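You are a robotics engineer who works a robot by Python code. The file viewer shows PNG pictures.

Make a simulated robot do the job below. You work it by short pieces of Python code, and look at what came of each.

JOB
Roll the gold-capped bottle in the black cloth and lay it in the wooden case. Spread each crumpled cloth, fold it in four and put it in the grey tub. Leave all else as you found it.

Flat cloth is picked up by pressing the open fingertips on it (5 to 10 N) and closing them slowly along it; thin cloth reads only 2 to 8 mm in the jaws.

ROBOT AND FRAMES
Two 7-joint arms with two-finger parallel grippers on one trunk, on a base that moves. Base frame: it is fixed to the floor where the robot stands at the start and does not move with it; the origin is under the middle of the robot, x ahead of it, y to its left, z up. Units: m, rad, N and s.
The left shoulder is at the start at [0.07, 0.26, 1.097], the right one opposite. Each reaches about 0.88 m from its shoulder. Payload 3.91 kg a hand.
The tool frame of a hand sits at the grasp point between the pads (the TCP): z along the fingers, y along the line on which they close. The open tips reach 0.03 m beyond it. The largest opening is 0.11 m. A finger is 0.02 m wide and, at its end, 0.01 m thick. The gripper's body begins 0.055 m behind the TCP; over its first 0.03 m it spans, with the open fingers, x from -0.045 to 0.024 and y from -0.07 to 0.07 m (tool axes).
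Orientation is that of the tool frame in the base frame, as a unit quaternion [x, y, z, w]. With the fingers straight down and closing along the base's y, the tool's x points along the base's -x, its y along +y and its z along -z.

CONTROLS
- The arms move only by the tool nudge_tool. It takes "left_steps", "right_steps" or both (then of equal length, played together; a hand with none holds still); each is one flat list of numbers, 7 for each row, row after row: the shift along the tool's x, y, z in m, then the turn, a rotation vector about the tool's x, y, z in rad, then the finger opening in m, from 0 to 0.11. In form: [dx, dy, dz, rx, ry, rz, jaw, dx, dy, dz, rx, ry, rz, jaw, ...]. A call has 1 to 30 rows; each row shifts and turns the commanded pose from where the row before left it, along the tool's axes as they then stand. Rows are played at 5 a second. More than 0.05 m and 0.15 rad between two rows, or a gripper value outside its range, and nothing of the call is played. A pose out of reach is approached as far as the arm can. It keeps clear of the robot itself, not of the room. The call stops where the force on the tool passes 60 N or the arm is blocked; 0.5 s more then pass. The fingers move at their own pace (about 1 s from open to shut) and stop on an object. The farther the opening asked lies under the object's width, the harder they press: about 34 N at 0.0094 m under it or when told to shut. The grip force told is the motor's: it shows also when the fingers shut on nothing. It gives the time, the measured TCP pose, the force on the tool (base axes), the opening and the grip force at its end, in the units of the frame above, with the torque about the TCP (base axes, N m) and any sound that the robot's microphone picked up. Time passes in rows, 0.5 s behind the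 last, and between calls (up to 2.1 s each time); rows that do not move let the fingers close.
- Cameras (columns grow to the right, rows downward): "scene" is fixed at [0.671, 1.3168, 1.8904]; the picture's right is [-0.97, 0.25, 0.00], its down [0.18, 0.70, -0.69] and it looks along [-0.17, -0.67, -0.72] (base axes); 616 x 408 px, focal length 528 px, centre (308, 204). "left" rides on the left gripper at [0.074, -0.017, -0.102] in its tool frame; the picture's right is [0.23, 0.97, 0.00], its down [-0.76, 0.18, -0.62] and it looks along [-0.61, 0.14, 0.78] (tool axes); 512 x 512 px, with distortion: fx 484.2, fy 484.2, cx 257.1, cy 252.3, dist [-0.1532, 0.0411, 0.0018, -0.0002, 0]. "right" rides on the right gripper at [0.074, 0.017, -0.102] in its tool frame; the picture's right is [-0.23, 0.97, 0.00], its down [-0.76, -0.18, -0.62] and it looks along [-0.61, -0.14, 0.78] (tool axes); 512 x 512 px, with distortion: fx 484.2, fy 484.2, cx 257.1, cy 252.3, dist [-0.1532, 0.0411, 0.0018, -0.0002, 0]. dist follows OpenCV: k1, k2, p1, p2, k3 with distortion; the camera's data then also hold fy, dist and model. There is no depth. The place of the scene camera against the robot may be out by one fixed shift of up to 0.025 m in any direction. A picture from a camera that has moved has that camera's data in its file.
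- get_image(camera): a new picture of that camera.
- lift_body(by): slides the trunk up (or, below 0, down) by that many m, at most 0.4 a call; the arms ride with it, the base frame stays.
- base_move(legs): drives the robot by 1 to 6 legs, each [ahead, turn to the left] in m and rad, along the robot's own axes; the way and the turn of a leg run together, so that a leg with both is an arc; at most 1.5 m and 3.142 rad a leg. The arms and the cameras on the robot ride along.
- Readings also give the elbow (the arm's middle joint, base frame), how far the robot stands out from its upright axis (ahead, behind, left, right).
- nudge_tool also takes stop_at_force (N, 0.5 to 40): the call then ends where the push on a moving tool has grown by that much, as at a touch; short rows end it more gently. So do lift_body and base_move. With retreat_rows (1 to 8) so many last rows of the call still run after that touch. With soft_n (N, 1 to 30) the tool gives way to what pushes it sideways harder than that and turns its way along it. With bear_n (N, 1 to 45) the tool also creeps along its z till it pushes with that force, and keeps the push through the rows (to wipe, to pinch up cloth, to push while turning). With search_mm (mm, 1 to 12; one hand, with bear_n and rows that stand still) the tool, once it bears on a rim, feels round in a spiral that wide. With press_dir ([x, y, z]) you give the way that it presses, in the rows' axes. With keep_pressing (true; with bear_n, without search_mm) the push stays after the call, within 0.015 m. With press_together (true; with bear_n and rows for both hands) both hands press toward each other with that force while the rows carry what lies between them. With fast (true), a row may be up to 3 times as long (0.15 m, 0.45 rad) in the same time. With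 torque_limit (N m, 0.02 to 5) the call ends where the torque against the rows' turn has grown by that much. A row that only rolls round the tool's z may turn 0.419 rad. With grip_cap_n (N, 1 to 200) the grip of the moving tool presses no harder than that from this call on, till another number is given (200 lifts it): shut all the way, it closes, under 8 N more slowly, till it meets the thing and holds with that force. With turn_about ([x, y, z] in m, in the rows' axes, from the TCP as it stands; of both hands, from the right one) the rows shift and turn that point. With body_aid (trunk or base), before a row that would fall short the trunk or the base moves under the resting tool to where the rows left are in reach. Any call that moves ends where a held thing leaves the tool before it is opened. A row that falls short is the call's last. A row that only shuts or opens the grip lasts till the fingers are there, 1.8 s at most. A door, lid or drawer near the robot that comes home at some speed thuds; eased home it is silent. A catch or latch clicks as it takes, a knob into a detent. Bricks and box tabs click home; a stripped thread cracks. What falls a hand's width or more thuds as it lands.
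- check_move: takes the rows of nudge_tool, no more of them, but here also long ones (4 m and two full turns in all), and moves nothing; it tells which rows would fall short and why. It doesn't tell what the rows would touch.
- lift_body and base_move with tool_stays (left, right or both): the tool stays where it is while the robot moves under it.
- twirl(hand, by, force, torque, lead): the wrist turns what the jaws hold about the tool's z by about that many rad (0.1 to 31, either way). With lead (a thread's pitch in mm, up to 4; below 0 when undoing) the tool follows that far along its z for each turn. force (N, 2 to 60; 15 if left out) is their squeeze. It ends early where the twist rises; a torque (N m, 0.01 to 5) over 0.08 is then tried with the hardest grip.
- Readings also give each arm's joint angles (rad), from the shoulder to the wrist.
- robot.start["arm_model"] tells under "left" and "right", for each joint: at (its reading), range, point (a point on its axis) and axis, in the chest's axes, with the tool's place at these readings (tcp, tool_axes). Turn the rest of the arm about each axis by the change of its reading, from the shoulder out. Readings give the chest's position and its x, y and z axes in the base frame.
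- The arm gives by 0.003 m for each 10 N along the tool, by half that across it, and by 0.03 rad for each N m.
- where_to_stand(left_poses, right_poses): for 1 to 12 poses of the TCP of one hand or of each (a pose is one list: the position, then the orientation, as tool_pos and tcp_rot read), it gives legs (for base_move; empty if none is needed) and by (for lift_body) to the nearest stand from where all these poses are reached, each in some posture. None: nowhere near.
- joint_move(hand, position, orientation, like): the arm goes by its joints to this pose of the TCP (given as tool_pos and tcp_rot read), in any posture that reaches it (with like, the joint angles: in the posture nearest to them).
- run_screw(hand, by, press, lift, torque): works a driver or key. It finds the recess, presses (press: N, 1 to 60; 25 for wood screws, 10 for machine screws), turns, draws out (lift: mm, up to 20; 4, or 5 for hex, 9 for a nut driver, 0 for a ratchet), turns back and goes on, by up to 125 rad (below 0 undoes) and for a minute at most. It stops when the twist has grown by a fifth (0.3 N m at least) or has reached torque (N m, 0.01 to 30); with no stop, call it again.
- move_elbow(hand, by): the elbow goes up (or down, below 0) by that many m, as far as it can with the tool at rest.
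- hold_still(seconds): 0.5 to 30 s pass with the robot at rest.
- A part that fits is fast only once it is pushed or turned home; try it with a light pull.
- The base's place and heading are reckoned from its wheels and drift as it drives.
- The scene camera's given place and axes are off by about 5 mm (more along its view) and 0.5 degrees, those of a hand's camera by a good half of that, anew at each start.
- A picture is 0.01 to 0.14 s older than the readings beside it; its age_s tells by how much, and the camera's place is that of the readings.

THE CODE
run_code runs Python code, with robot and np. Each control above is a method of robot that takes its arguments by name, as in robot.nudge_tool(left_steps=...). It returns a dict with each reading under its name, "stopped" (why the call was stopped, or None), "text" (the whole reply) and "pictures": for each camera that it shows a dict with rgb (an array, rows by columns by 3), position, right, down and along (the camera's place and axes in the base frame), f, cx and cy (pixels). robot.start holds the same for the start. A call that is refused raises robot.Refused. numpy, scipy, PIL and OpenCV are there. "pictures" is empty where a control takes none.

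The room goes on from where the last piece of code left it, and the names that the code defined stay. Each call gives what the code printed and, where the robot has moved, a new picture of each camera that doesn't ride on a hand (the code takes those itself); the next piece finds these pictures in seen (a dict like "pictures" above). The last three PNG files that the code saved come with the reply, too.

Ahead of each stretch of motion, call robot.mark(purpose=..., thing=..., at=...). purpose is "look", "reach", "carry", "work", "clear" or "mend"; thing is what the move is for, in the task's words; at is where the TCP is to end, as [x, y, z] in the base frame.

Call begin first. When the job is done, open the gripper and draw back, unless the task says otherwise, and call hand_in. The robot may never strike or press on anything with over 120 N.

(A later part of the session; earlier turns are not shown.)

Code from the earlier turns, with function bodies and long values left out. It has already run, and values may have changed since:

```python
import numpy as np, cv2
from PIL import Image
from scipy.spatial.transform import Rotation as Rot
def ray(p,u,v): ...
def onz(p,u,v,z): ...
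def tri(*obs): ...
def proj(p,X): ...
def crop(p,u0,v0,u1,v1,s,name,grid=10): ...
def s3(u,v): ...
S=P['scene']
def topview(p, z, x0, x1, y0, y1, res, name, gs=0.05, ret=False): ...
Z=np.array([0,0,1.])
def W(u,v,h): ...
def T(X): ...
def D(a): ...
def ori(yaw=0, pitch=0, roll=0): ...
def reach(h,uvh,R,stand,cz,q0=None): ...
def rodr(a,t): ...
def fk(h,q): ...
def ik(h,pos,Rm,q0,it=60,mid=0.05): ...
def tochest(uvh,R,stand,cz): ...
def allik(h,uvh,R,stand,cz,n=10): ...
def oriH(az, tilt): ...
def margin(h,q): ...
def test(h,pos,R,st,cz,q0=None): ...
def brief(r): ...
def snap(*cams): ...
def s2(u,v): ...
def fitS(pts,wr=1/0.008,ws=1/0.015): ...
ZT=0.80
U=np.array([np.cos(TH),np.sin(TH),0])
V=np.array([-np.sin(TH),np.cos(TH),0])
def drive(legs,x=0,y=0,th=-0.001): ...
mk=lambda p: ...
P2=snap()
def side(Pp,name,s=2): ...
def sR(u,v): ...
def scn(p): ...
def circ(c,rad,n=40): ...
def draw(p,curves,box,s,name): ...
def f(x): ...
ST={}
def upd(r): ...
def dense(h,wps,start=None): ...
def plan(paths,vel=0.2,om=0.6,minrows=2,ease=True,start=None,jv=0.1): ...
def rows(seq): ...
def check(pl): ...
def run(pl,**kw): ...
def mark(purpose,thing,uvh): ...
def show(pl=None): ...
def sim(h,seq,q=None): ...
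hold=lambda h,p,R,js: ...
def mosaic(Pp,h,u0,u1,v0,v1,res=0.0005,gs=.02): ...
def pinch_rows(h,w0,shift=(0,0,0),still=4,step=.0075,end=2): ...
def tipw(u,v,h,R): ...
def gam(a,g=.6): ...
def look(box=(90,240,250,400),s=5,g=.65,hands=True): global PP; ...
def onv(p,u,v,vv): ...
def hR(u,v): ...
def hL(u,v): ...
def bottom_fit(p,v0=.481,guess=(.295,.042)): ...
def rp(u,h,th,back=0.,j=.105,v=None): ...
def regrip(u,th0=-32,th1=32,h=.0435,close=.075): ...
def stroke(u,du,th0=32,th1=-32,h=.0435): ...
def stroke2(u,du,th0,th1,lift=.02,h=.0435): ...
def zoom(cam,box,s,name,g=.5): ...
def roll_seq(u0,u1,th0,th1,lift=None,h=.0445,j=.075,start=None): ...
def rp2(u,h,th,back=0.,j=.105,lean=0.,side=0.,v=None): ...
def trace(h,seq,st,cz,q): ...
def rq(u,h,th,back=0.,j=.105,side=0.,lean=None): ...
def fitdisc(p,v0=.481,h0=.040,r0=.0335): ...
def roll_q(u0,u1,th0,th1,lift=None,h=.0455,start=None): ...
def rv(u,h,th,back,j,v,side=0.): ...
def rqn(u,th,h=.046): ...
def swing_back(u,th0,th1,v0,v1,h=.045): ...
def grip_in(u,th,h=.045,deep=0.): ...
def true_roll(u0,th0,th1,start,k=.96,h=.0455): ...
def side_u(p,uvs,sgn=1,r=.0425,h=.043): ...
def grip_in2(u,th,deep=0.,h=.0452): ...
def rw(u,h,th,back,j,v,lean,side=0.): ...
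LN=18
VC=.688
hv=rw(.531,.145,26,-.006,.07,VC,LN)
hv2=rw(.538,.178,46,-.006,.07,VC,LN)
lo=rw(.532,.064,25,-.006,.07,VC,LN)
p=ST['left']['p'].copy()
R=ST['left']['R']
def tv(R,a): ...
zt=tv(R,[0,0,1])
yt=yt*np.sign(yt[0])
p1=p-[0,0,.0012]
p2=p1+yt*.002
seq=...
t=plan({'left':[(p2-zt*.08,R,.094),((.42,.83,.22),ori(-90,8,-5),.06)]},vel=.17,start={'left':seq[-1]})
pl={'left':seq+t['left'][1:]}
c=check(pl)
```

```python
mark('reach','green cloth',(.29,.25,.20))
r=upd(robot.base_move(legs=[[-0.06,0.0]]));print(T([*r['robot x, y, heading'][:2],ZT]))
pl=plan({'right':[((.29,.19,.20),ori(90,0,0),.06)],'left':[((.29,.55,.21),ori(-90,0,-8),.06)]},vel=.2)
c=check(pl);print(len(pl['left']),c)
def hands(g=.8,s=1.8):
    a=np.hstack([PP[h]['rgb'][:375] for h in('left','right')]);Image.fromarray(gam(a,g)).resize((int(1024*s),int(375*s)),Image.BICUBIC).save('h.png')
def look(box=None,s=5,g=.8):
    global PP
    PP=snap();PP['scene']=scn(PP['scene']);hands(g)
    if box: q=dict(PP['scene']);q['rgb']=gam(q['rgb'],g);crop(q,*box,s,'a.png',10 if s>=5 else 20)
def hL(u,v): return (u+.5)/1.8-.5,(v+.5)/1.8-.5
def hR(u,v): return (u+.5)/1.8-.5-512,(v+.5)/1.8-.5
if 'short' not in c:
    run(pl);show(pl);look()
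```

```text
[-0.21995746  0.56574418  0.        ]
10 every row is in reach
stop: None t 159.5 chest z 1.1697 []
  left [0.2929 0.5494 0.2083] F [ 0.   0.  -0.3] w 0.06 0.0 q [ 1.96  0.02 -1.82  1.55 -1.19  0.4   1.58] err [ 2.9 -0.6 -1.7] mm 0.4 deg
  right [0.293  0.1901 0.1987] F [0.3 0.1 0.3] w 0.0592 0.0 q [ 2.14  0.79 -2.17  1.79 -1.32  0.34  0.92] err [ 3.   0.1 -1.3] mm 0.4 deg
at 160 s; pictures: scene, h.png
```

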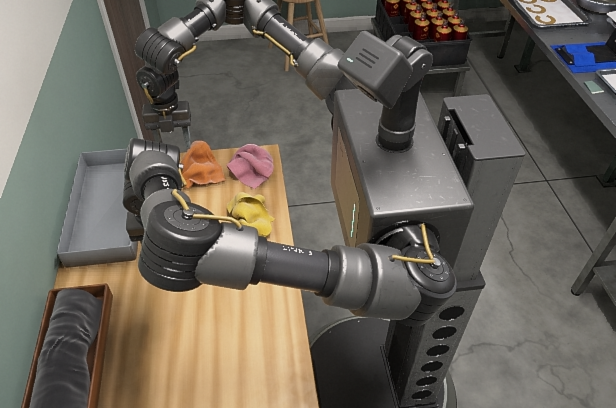

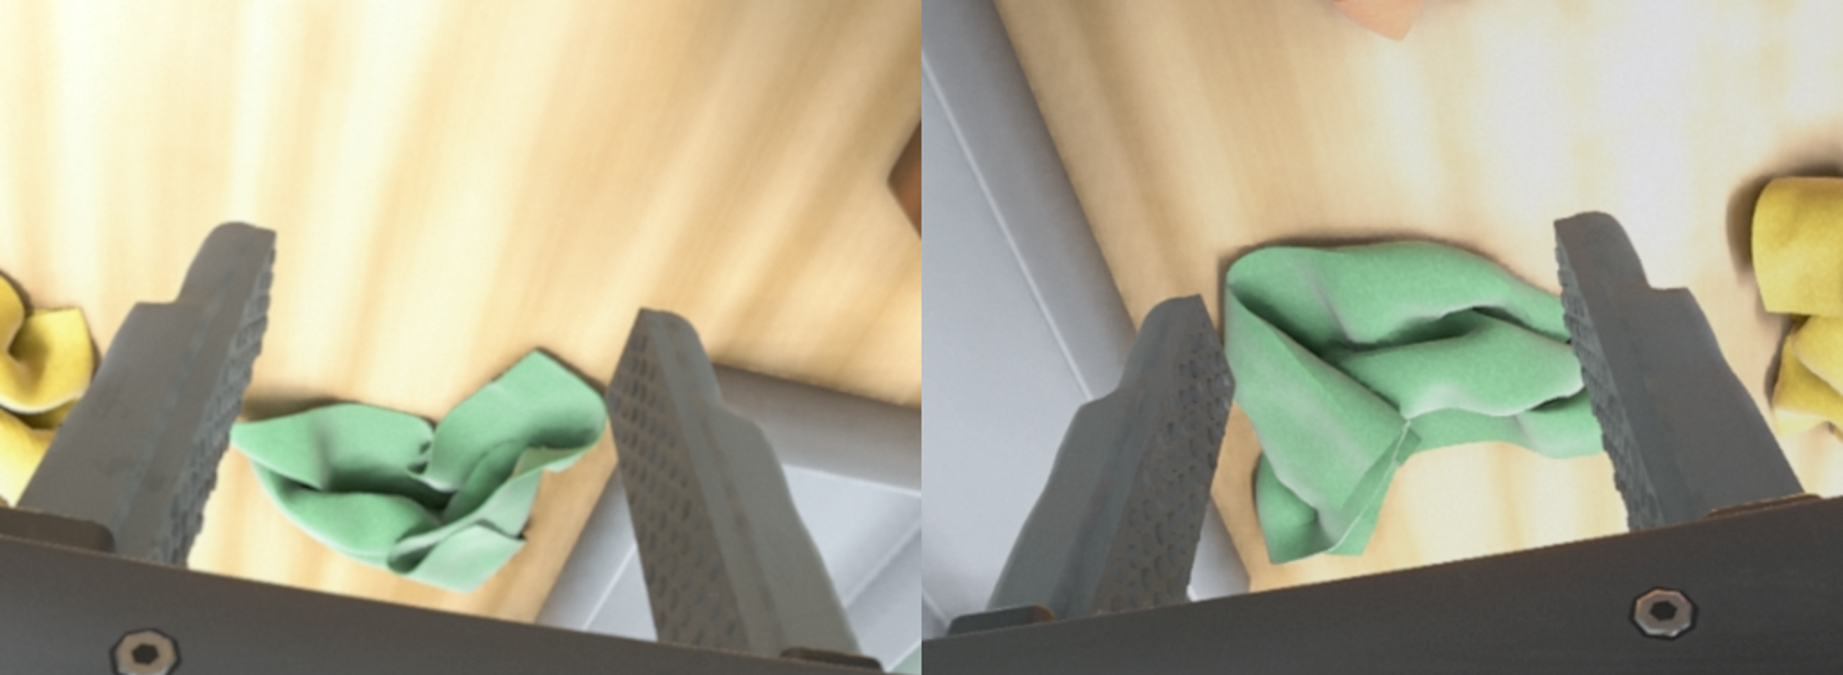

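```python
def zoom(cam,box,s,name,g=1.0,Pp=None):
    q=dict((Pp or PP)[cam]);q['rgb']=gam(q['rgb'],g);crop(q,*box,s,name,10 if s>=5 else 20)
zoom('left',(120,180,350,340),6,'a.png',1.2);zoom('right',(155,120,400,325),6,'b.png',1.2);zoom('right',(70,180,210,310),8,'c.png',1.2,P2)
PG=PP
```

```text
at 160 s; pictures: a.png, b.png, c.png
```

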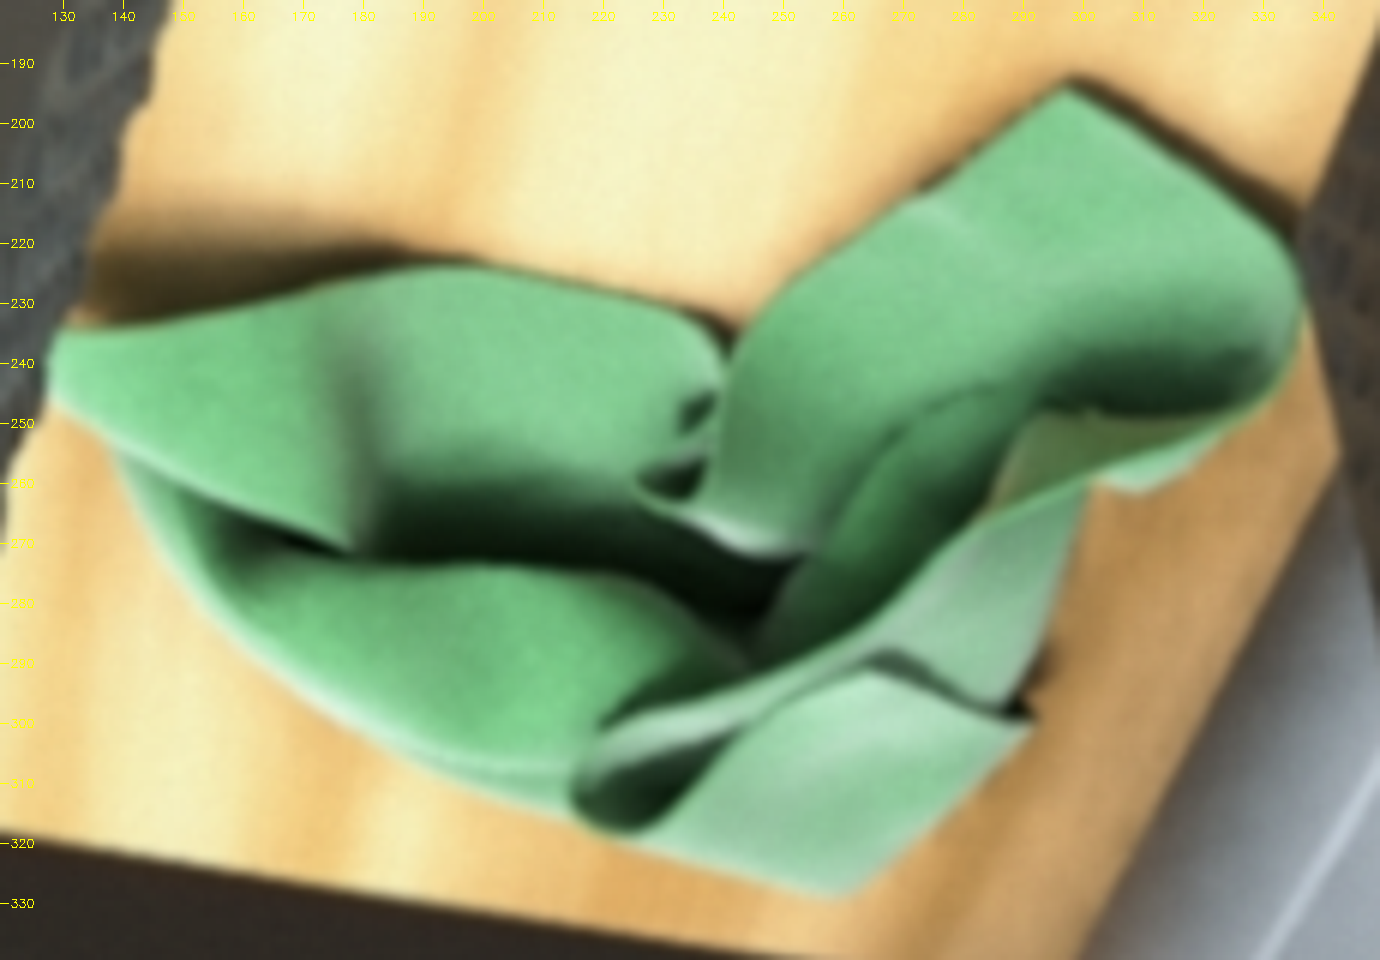

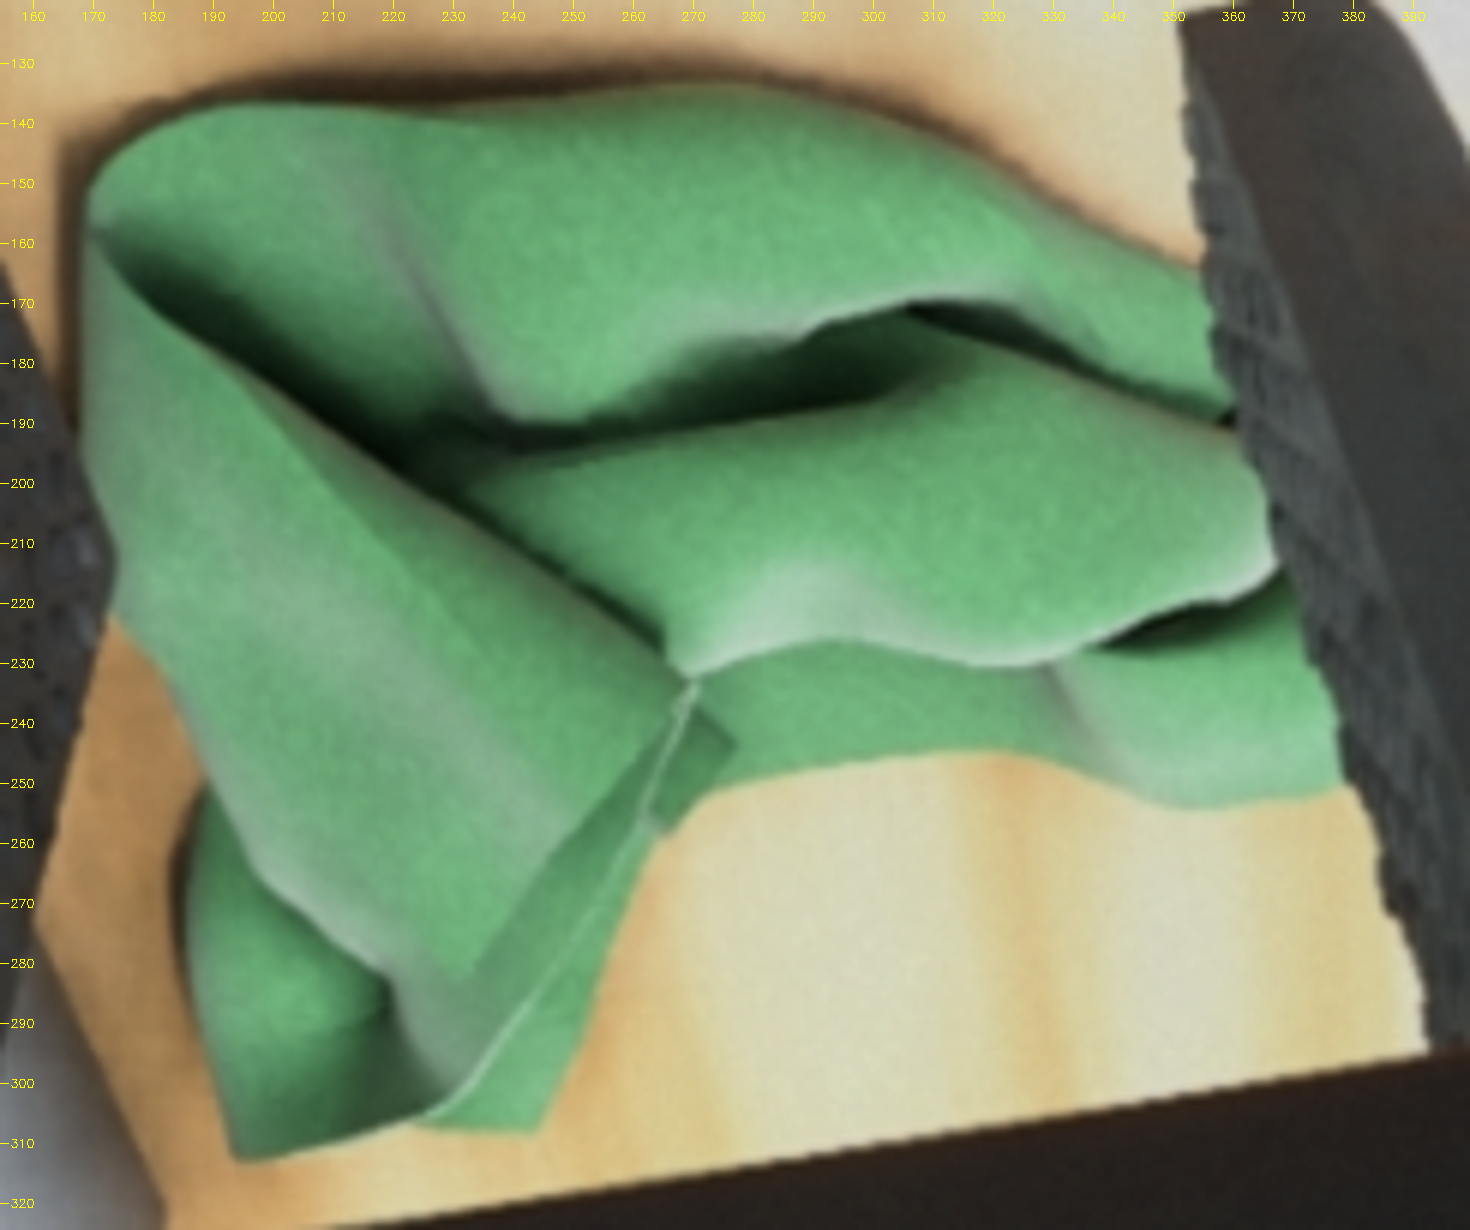

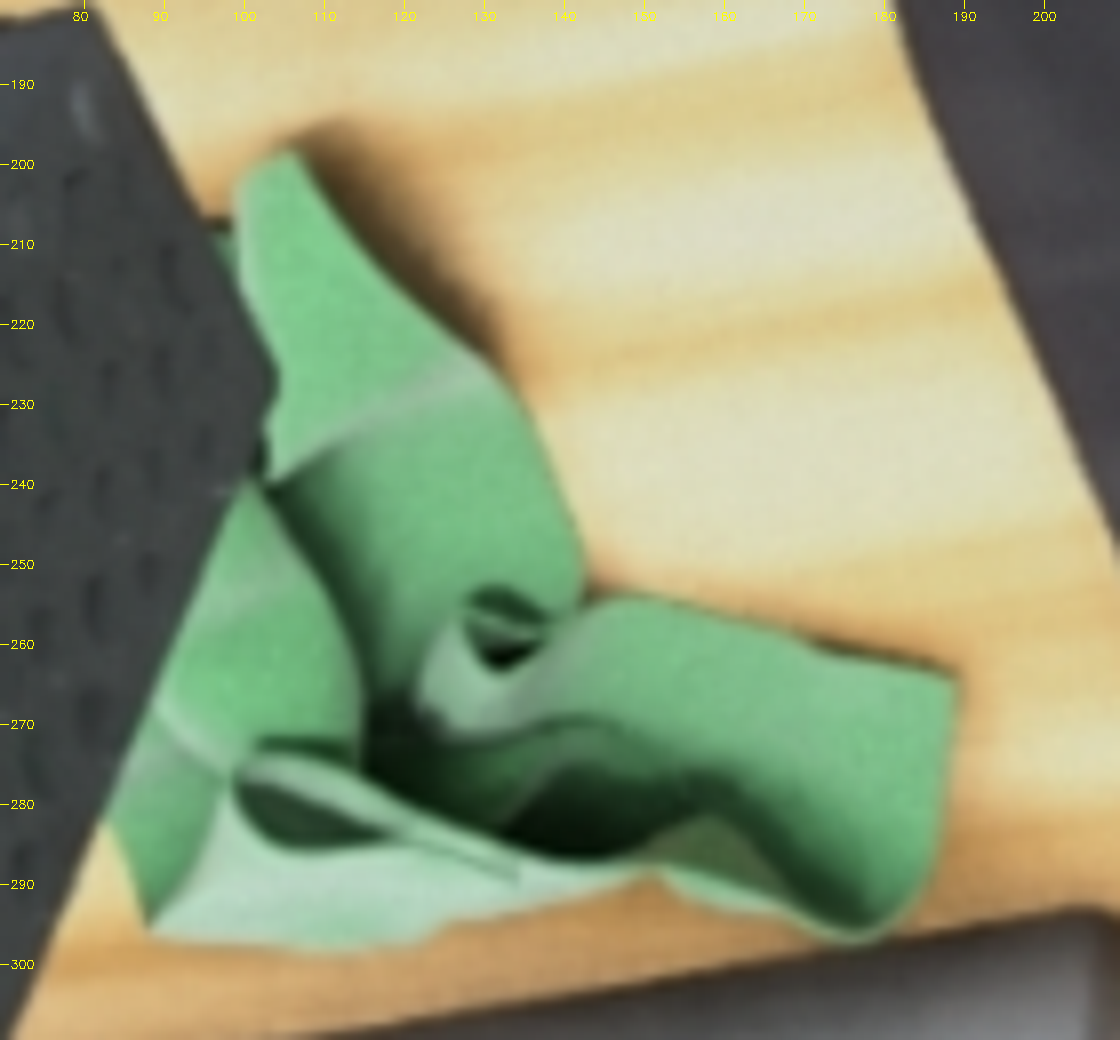

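```python
Lp,Rp,R2,S0=PG['left'],PG['right'],P2['right'],scn(S)
def t3(*obs):
    X,res=tri(*obs);return T(X).round(4),np.round(np.array(res)*1000,1)
print('A',t3((Lp,297.5,193.5),(Rp,244,308),(R2,189.5,265)),t3((Lp,297.5,193.5),(Rp,244,308)),t3((Lp,297.5,193.5),(Rp,244,308),(S0,159,253)))
print('B',t3((Lp,130,235),(R2,106,198),(S0,211,225.5)),t3((Lp,130,235),(R2,106,198)),t3((Lp,128,245),(R2,100,202)))
print('B edge',t3((Lp,178,271),(R2,103,240),(S0,189.5,218.5)),t3((Lp,178,225.5),(R2,131,225),(S0,193,233.5)))
print('C',t3((Lp,292,301),(Rp,173,222)),t3((Lp,292,301),(S0,150.7,218.6)),t3((Lp,292,301),(R2,123,296)))
print('loop',t3((Lp,215,312),(Rp,270,232),(R2,99,277)))
print('fold',t3((Lp,240,240),(R2,143,253)),t3((Lp,336,226),(Rp,195,312)))
Image.fromarray(np.hstack([mosaic(Lp,.01,.2,.42,.2,.44,.0004),mosaic(Rp,.01,.2,.42,.2,.44,.0004),mosaic(R2,.01,.2,.42,.2,.44,.0004)])).save('a.png')
```

```text
A (array([0.3529, 0.4066, 0.0015]), array([0.4, 1.1, 1.3])) (array([0.3533, 0.4067, 0.0023]), array([0.4, 0.4])) (array([0.3525, 0.4065, 0.0024]), array([0.5, 1.2, 1.6]))
B (array([0.2208, 0.3348, 0.0061]), array([6.7, 5. , 5. ])) (array([0.2238, 0.3343, 0.0041]), array([5.2, 5.2])) (array([0.2238, 0.3279, 0.0105]), array([4.9, 4.9]))
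B edge (array([0.2712, 0.315 , 0.0217]), array([2. , 2.5, 0.7])) (array([0.2646, 0.3554, 0.0078]), array([1.9, 0.8, 1.2]))
C (array([0.3793, 0.2959, 0.0187]), array([1.1, 1.1])) (array([0.3731, 0.3126, 0.0335]), array([2., 2.])) (array([0.3788, 0.2955, 0.0146]), array([3.8, 3.8]))
loop (array([0.3091, 0.2994, 0.0473]), array([1.5, 0.2, 1.4]))
fold (array([0.3178, 0.3491, 0.003 ]), array([3.1, 3.1])) (array([0.3909, 0.3909, 0.0134]), array([1.4, 1.4]))
at 160 s; pictures: a.png
```

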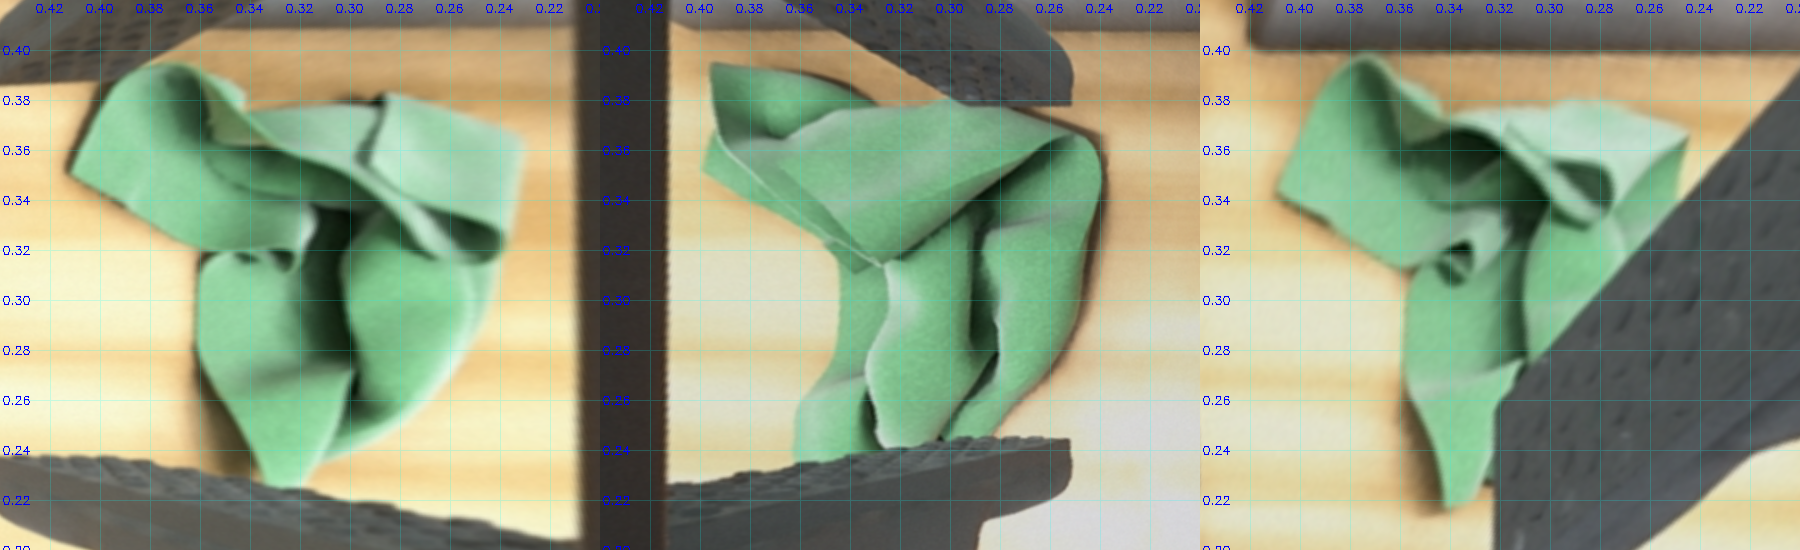

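```python
print('B',t3((R2,106,198),(S0,211,225.5)),t3((R2,99.5,203),(S0,205,221)))
def frame(zdir,ydir):
    z=D(np.array(zdir,float));z/=np.linalg.norm(z);y=D(np.array(ydir,float));y-=z*(y@z);y/=np.linalg.norm(y)
    return Rot.from_matrix(np.c_[np.cross(y,z),y,z])
def scoop(az,tilt,cam,lean=0):
    """fingers point along azimuth az (deg from +u toward +v), tilt from vertical; closing in that vertical plane. cam=+1: camera on the right of the pointing direction, -1: left. lean>0: fingers lean away from the camera side"""
    return Rot.from_rotvec(Z*np.radians(az))*Rot.from_rotvec(-V*np.radians(tilt))*ori(90*cam,0,lean*cam)
def tcp(tip,R): return np.array(tip,float)-.03*tv(R,[0,0,1])
for az,tl,ln in [(0,45,0),(15,45,0),(30,45,0),(0,45,15),(0,35,0),(-15,40,0)]:
    R=scoop(az,tl,1,ln);p=tcp((.243,.338,.025),R)
    pl=plan({'right':[(p+[-.04,0,.05],R),(p,R)]});q,m=trace('right',pl['right'],(-.22,.566),1.169,ST['right']['q'])
    print(az,tl,ln,check(pl)[:170],m,q.round(2))
```

```text
B (array([0.2139, 0.3446, 0.0174]), array([1.5, 1.5])) (array([0.2276, 0.3244, 0.0088]), array([6.6, 6.6]))
0 45 0 right hand would fall short: row 5, 6, 7, 8 (row 5: joint 3, 4 at its end (1 is at the shoulder); short by 0.031 m and 0.122 rad; another posture of the arm reaches the l X0.074 [ 1.84 -0.18 -2.52  2.46 -1.42 -0.82  2.95]
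15 45 0 right hand would fall short: row 5, 6, 7, 8 (row 5: joint 3, 4 at its end (1 is at the shoulder); short by 0.027 m and 0.122 rad; another posture of the arm reaches the l X0.051 [ 1.55  0.85 -2.3   2.42 -0.23 -1.17  0.51]
30 45 0 right hand would fall short: row 5, 6, 7, 8, 9 (row 5: joint 4 at its end (1 is at the shoulder); short by 0.007 m and 0.035 rad; another posture of the arm reaches the l X0.037 [ 1.41  1.06 -2.08  2.37 -0.2  -0.83  0.07]
0 45 15 right hand would fall short: row 5, 6, 7, 8 (row 5: joint 3, 4 at its end (1 is at the shoulder); short by 0.026 m and 0.105 rad; another posture of the arm reaches the l X0.047 [ 1.29  1.03 -2.01  2.41 -0.12 -1.05  0.35]
0 35 0 right hand would fall short: row 5, 6, 7 (row 5: joint 3, 4 at its end (1 is at the shoulder); short by 0.011 m and 0.035 rad; another posture of the arm reaches the last X0.040 [ 1.77  0.35 -2.37  2.41 -1.18 -0.94  2.04]
-15 40 0 right hand would fall short: row 5, 6, 7 (row 5: joint 3, 4 at its end (1 is at the shoulder); short by 0.021 m and 0.087 rad; another posture of the arm reaches the last X0.040 [ 1.78 -0.01 -2.52  2.39 -1.42 -0.85  2.8 ]
at 160 s; pictures: scene
```

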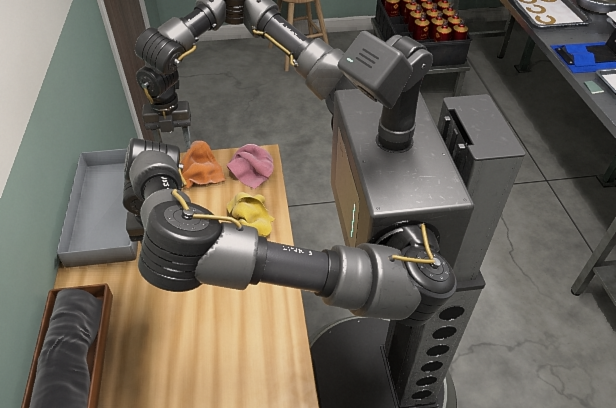

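```python
def pinch_pose(tip,d,cam,inn=.032,out=.012,tilt=2,h=.004):
    """vertical pinch at a corner/edge point tip (u,v); d = inward direction. cam=+1: camera to the right of d. returns TCP, R, opening"""
    d=np.array([d[0],d[1],0.]);d/=np.linalg.norm(d);az=np.degrees(np.arctan2(d[1],d[0]))
    R=scoop(az,tilt,cam);c=np.array([tip[0],tip[1],h])+d*(inn-out)/2
    return tcp(c,R),R,inn+out,d
pA,RA,wA,dA=pinch_pose((.353,.4067),(.15,-.99),-1)
pB,RB,wB,dB=pinch_pose((.214,.3435),(1,-.05),1,inn=.034,out=.011)
print(tv(RA,[1,0,0]),tv(RB,[1,0,0]))
up=np.array([0,0,.055])
pl=plan({'left':[((.34,.47,.16),ori(-135),.05),(pA+up,RA,wA)],'right':[((.235,.28,.16),ori(90),.05),(pB+up,RB,wB)]},vel=.16,om=.7)
c=check(pl);print(len(pl['left']),c)
def tips(h,p=None,R=None,w=None,dz=0):
    p=ST[h]['p'] if p is None else p;R=ST[h]['R'] if R is None else R;w=ST[h]['w'] if w is None else w
    return [np.array([W(*p)+R.apply([x,s*(w/2+y),.03])+Z*dz for x,y in [(-.01,0),(.01,0),(.01,.01),(-.01,.01),(-.01,0)]]) for s in(1,-1)]
def overlay(curves,g=.9,s=1.8,name='h.png'):
    ims=[]
    for h in('left','right'):
        a=np.array(Image.fromarray(gam(PP[h]['rgb'][:375],g)).resize((int(512*s),int(375*s)),Image.BICUBIC))
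        for c in curves:
            q=c-PP[h]['position']
            if (q@PP[h]['along']).min()>.03 and (np.hypot(q@PP[h]['right'],q@PP[h]['down'])/(q@PP[h]['along'])).max()<1.1: cv2.polylines(a,[((proj(PP[h],c)+.5)*s).astype(np.int32)],False,(255,0,0),1)
        ims.append(a)
    Image.fromarray(np.hstack(ims)).save(name)
if 'short' not in c:
    mark('reach','green cloth',pB);run(pl);show(pl);look();overlay(tips('left',pA,RA,wA)+tips('right',pB,RB,wB))
```

```text
[ 9.88715504e-01  1.49805379e-01 -3.03576608e-18] [-4.99376169e-02 -9.98752339e-01 -1.38777878e-17]
13 left hand would fall short: row 7, 8, 9, 10, 11, 12 (row 7: joint 2 at its end (1 is at the shoulder); short by 0.007 m and 0.052 rad; no clear posture reaches the last pose from here; it does with the tool turned by [-0.175, -0.192, 0.0] rad about the base axes; with body_aid the robot looks for a place from which the rows are in reach)
at 160 s; pictures: scene
```

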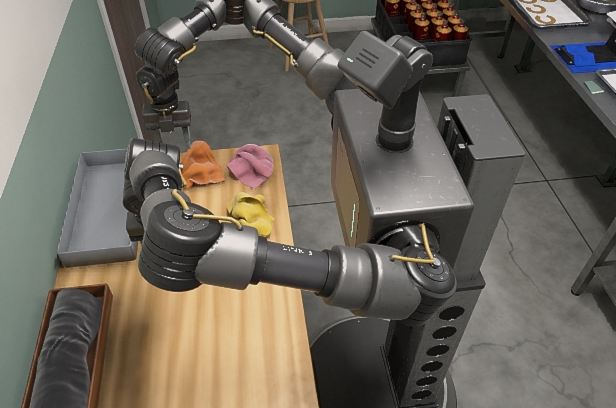

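```python
LW=(np.array([.25,.70,.22]),ori(-90,0,-55),.06)
pl=plan({'left':[((.27,.62,.22),ori(-90,0,-30),.06),LW],'right':[((.24,.28,.16),ori(90),.05),(pB+up,RB,wB)]},vel=.16,om=.7)
c=check(pl);print(len(pl['left']),c)
if 'short' not in c:
    mark('reach','green cloth',pB);run(pl);show(pl);look();overlay(tips('right',pB,RB,wB))
```

```text
10 every row is in reach
stop: None t 162.0 chest z 1.1697 []
  left [0.2505 0.7008 0.22  ] F [ 0.4 -0.1 -0.1] w 0.06 0.0 q [ 1.58  0.92 -1.57  2.07 -0.65  0.36  1.32] err [ 0.5  0.8 -0. ] mm 0.4 deg
  right [0.2246 0.3431 0.0888] F [ 0.6 -0.1  0.4] w 0.0452 0.0 q [ 1.85  0.55 -2.06  2.14 -1.16 -0.01  1.6 ] err [ 0.2  0.1 -0.2] mm 0.3 deg
at 162 s; pictures: scene, h.png
```

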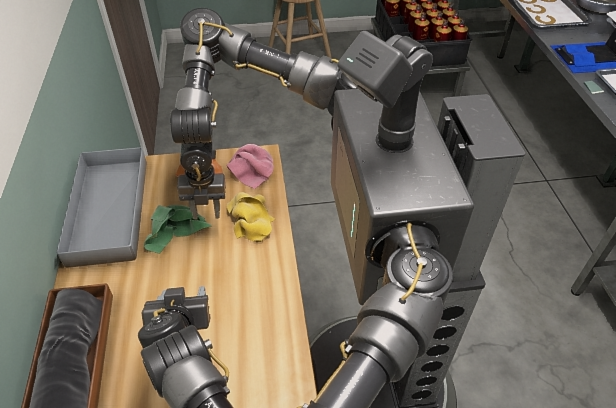

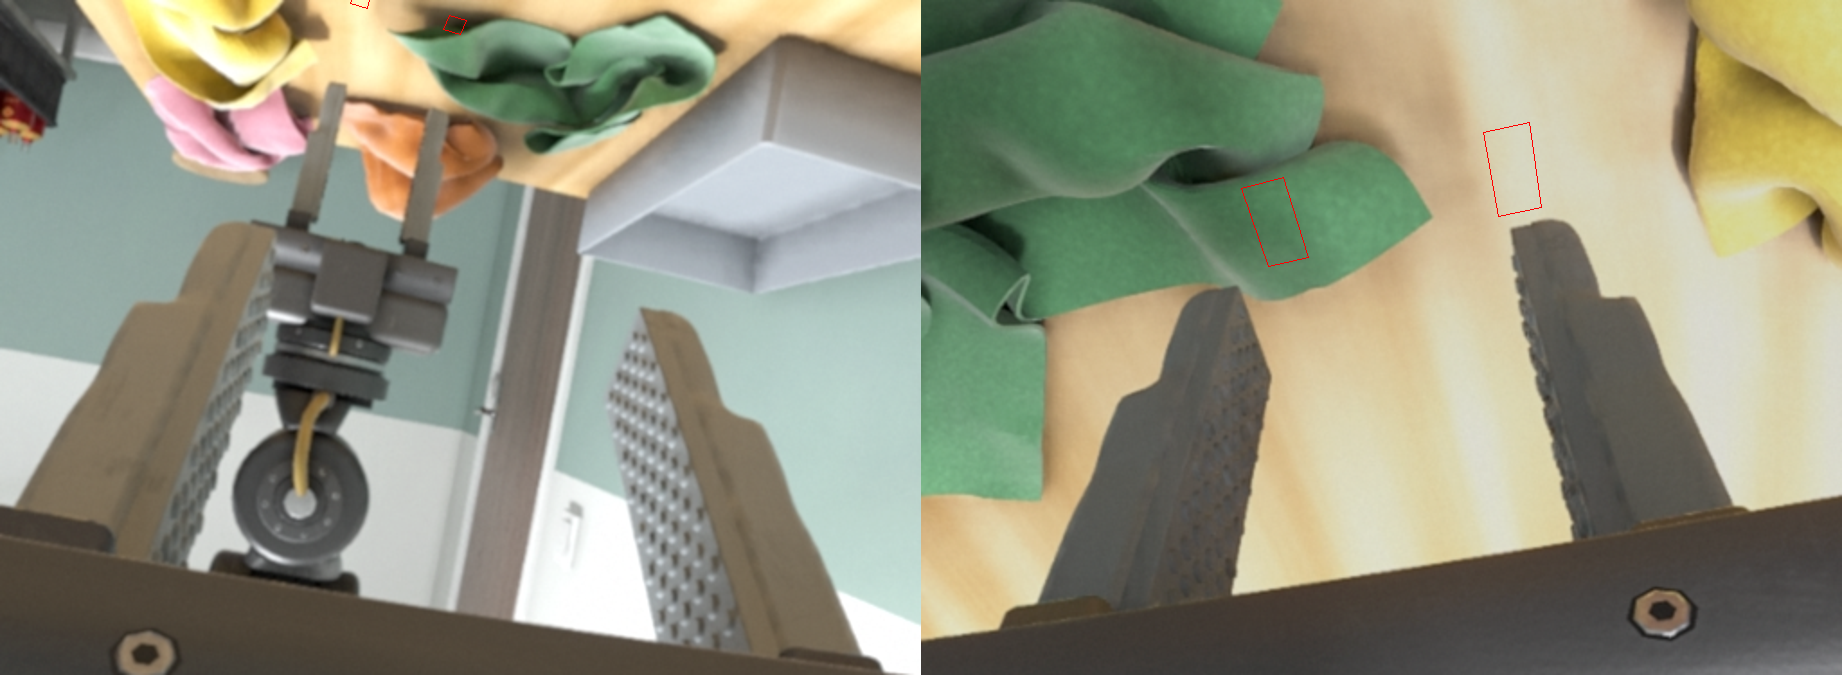

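```python
print(t3((PP['left'],*hL(388,33)),(PP['right'],*hR(1432,216))))
def do_pinch(h,p,R,w,d,shift=.7,bear=6,step=.0075,extra=None):
    pl=plan({h:[(p+[0,0,.001],R,w)]},vel=.1);run(pl)
    seq=pinch_rows(h,w,d*w/2*shift,still=3,step=step)
    seq=[(p_,R_,j) for p_,R_,j in seq]
    run({h:seq},bear_n=bear);show({h:seq});print(ST['r'].get(h+'_mean force'))
mark('work','green cloth',pB+dB*.016)
do_pinch('right',pB,RB,wB,dB);look()
```

```text
(array([0.2171, 0.3436, 0.0191]), array([0.4, 0.4]))
stop: None t 165.7 chest z 1.1712 []
  left [0.25   0.7012 0.2201] F [ 0.1 -0.1 -0.1] w 0.06 0.0 q [ 1.6   0.92 -1.6   2.07 -0.63  0.36  1.32] 
  right [0.24   0.3432 0.033 ] F [-0.9 -0.3  6. ] w 0.0018 24.3 q [ 1.73  0.52 -2.12  2.02 -1.09 -0.11  1.5 ] err [-0.9  0.6 -2.3] mm 0.3 deg
[-0.91, -0.25, 5.86]
at 166 s; pictures: scene, h.png
```

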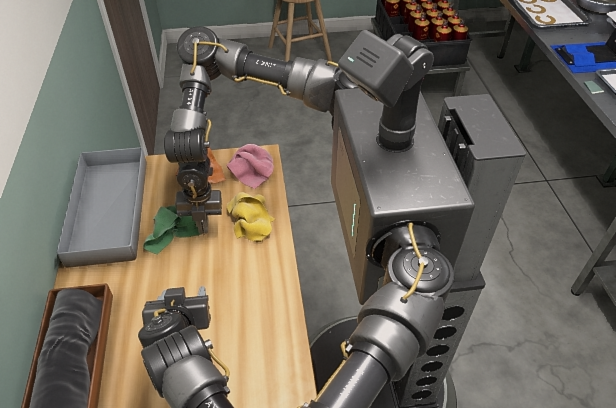

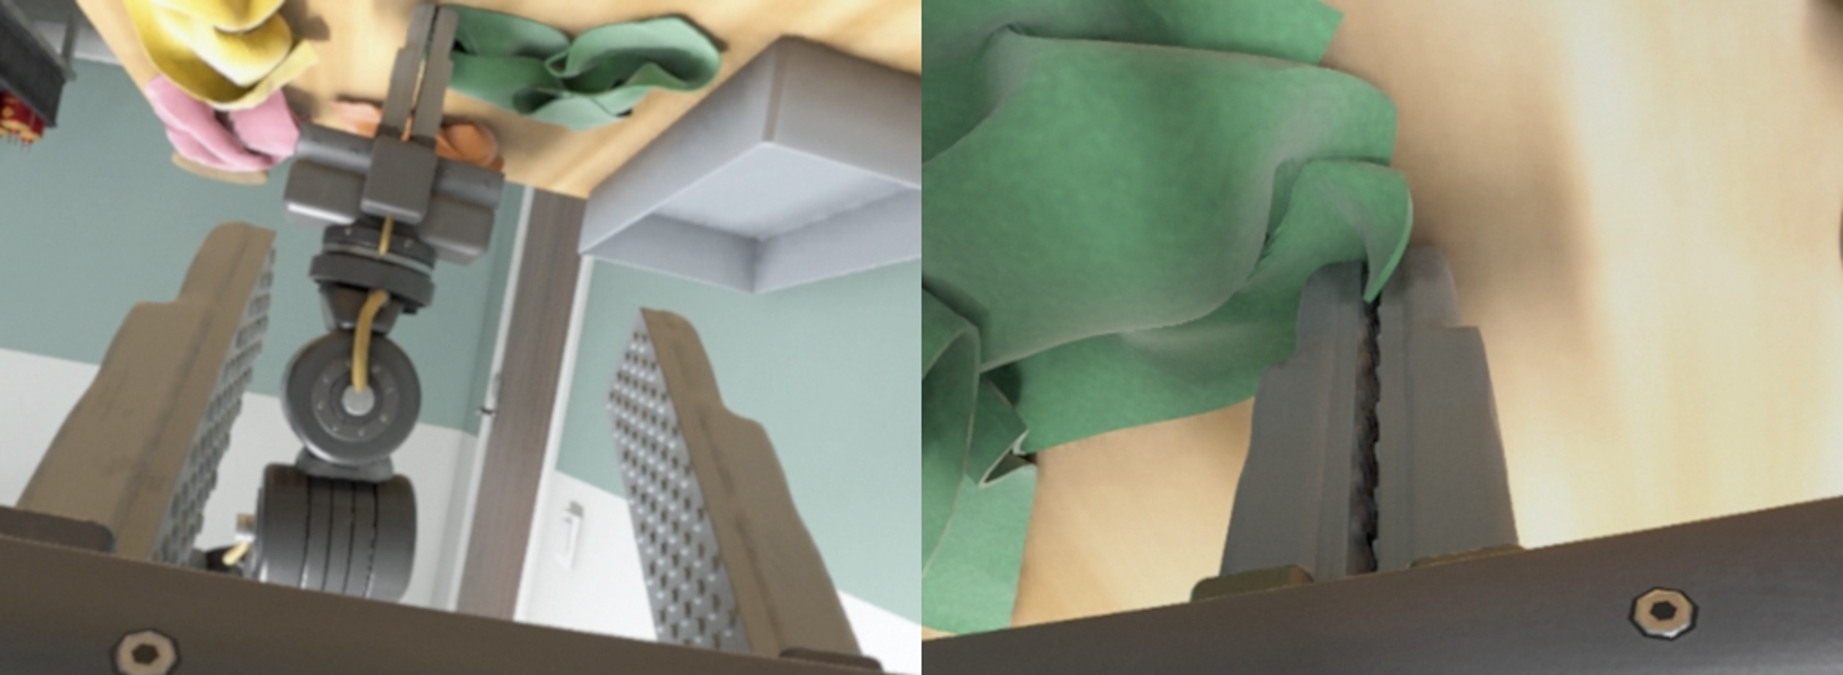

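```python
HG=(np.array([.25,.49,.39]),ori(90,0,25),0.)
pl=plan({'right':[((.255,.35,.14),ori(90,0,5),0.),((.26,.41,.30),ori(90,0,18),0.),HG]},vel=.2)
c=check(pl);print(len(pl['right']),c)
if 'short' not in c:
    mark('work','green cloth',HG[0]);run(pl);show(pl);look((110,130,290,340),5)
```

```text
13 every row is in reach
stop: None t 168.7 chest z 1.1712 []
  left [0.2507 0.7009 0.2198] F [ 0.1  0.  -0.4] w 0.06 0.1 q [ 1.6   0.92 -1.6   2.07 -0.63  0.36  1.32] 
  right [0.2501 0.4873 0.3888] F [ 0.4  0.  -0.8] w 0.0018 24.7 q [ 2.23  0.49 -1.67  1.85 -1.09  0.66  1.65] err [ 0.1 -2.7 -1.2] mm 0.5 deg
at 169 s; pictures: scene, h.png, a.png
```

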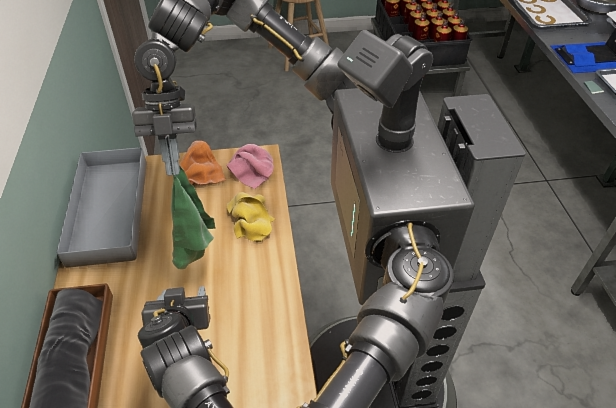

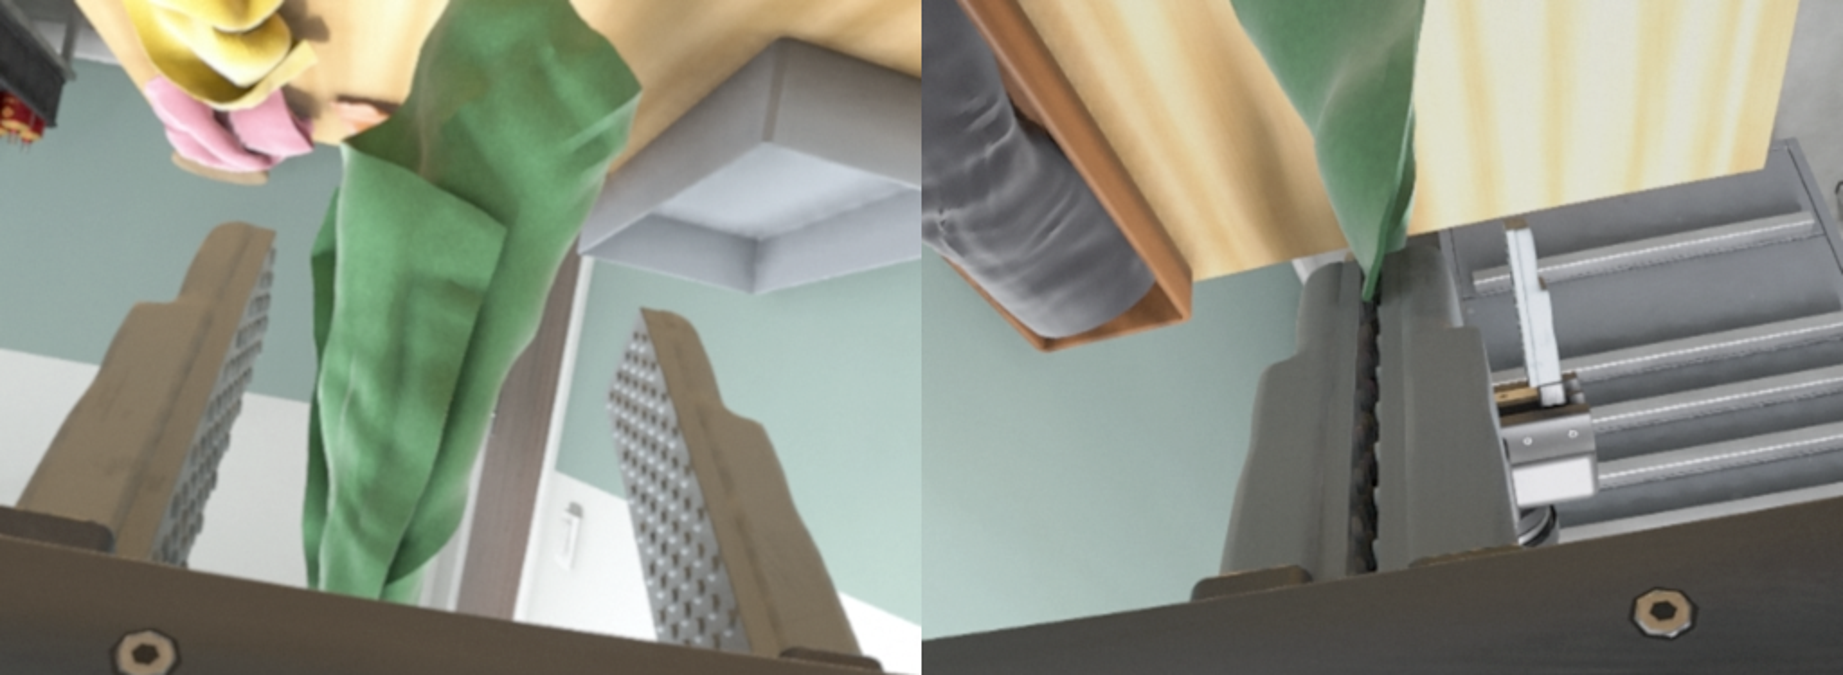

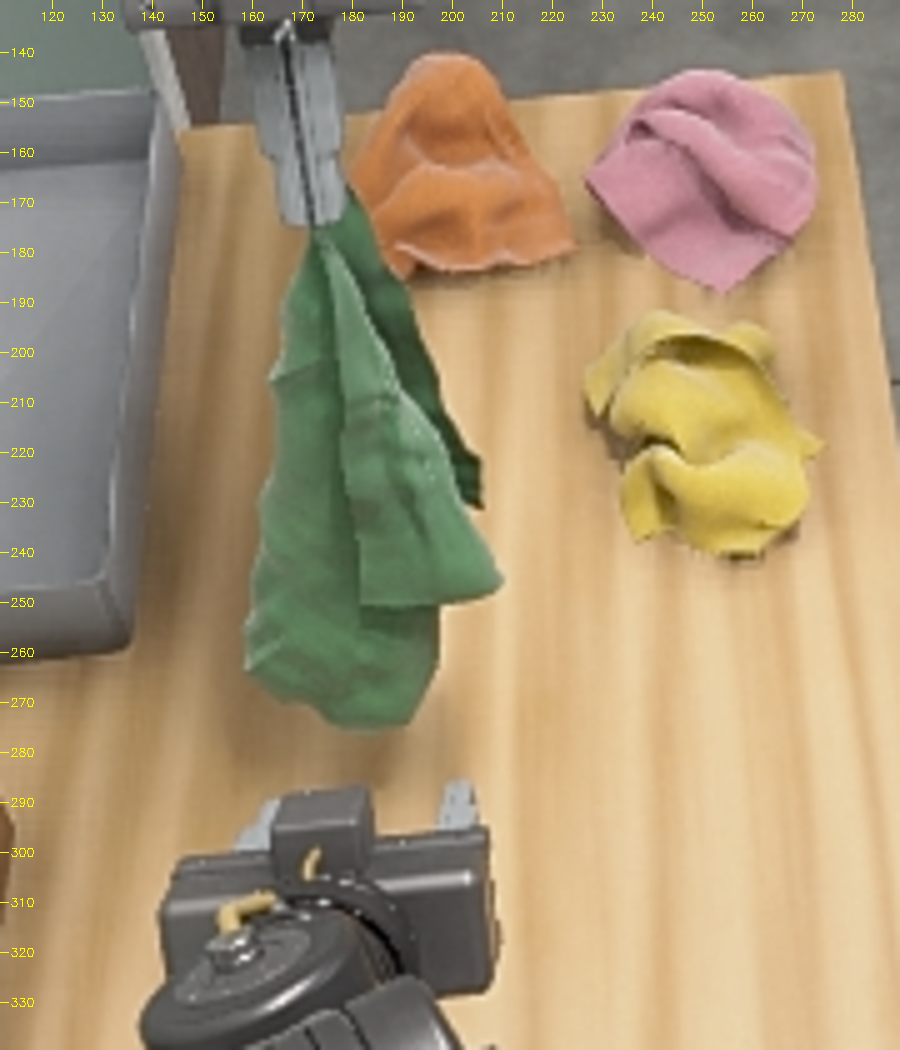

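```python
Lp,Sx=PP['left'],PP['scene']
print('A',t3((Lp,*hL(505,228)),(Sx,181.7,250.6)))
print('fold',t3((Lp,*hL(343,144)),(Sx,210.2,246)))
print('far',t3((Lp,*hL(641,92)),(Sx,158.3,263)))
print('D',t3((Lp,*hL(312,255)),(Sx,206,231)), t3((Lp,*hL(312,255)),(Sx,206,222)))
def epi(pa,uva,pb,curve):
    # best match of a point in pa along a polyline in pb
    best=None;curve=np.array(curve,float)
    for a,b in zip(curve[:-1],curve[1:]):
        for s_ in np.linspace(0,1,40):
            X,res=tri((pa,*uva),(pb,*(a+(b-a)*s_)))
            if best is None or res[0]<best[1]: best=(X,res[0])
    return T(best[0]).round(4),round(best[1]*1000,1)
edge=[hL(*x) for x in [(505,228),(490,285),(465,345),(440,420),(430,480),(400,550),(385,590)]]
for uv in [(181.5,240),(179,225),(177.5,208),(176,192)]: print(uv,epi(Sx,uv,Lp,edge))
edge2=[hL(*x) for x in [(505,228),(460,200),(410,172),(343,144)]]
for uv in [(190,250.7),(200,250)]: print(uv,epi(Sx,uv,Lp,edge2))
print('tip',ST['right']['p']+.03*tv(ST['right']['R'],[0,0,1]))
```

```text
A (array([0.2709, 0.5288, 0.1528]), array([5.4, 5.4]))
fold (array([0.2101, 0.5017, 0.1276]), array([5., 5.]))
far (array([0.3278, 0.5001, 0.082 ]), array([4.5, 4.5]))
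D (array([0.21  , 0.4927, 0.1701]), array([0.9, 0.9])) (array([0.209 , 0.4622, 0.1662]), array([0.4, 0.4]))
(181.5, 240) (array([0.2492, 0.5955, 0.2685]), 3.8)
(179, 225) (array([0.2527, 0.5617, 0.2762]), 2.8)
(177.5, 208) (array([0.2556, 0.5223, 0.285 ]), 3.1)
(176, 192) (array([0.2585, 0.4839, 0.2936]), 3.2)
(190, 250.7) (array([0.249 , 0.5225, 0.1419]), 0.0)
(200, 250) (array([0.2274, 0.5183, 0.1356]), 0.0)
tip [0.25025334 0.50018306 0.36169857]
at 169 s; pictures: none, as the robot has not moved
```

```python
PPold=PP;look()
Lp,Sx=PP['left'],PP['scene']
cv=tips('right')+tips('left')
draw(Sx,cv,np.array([130,150,230,310]),7,'a.png')
zoom('left',(150,0,380,345),3,'b.png',.9)
print(np.abs(PP['left']['rgb'].astype(int)-PPold['left']['rgb']).mean())
```

```text
4.263688405354817
at 171 s; pictures: h.png, a.png, b.png
```

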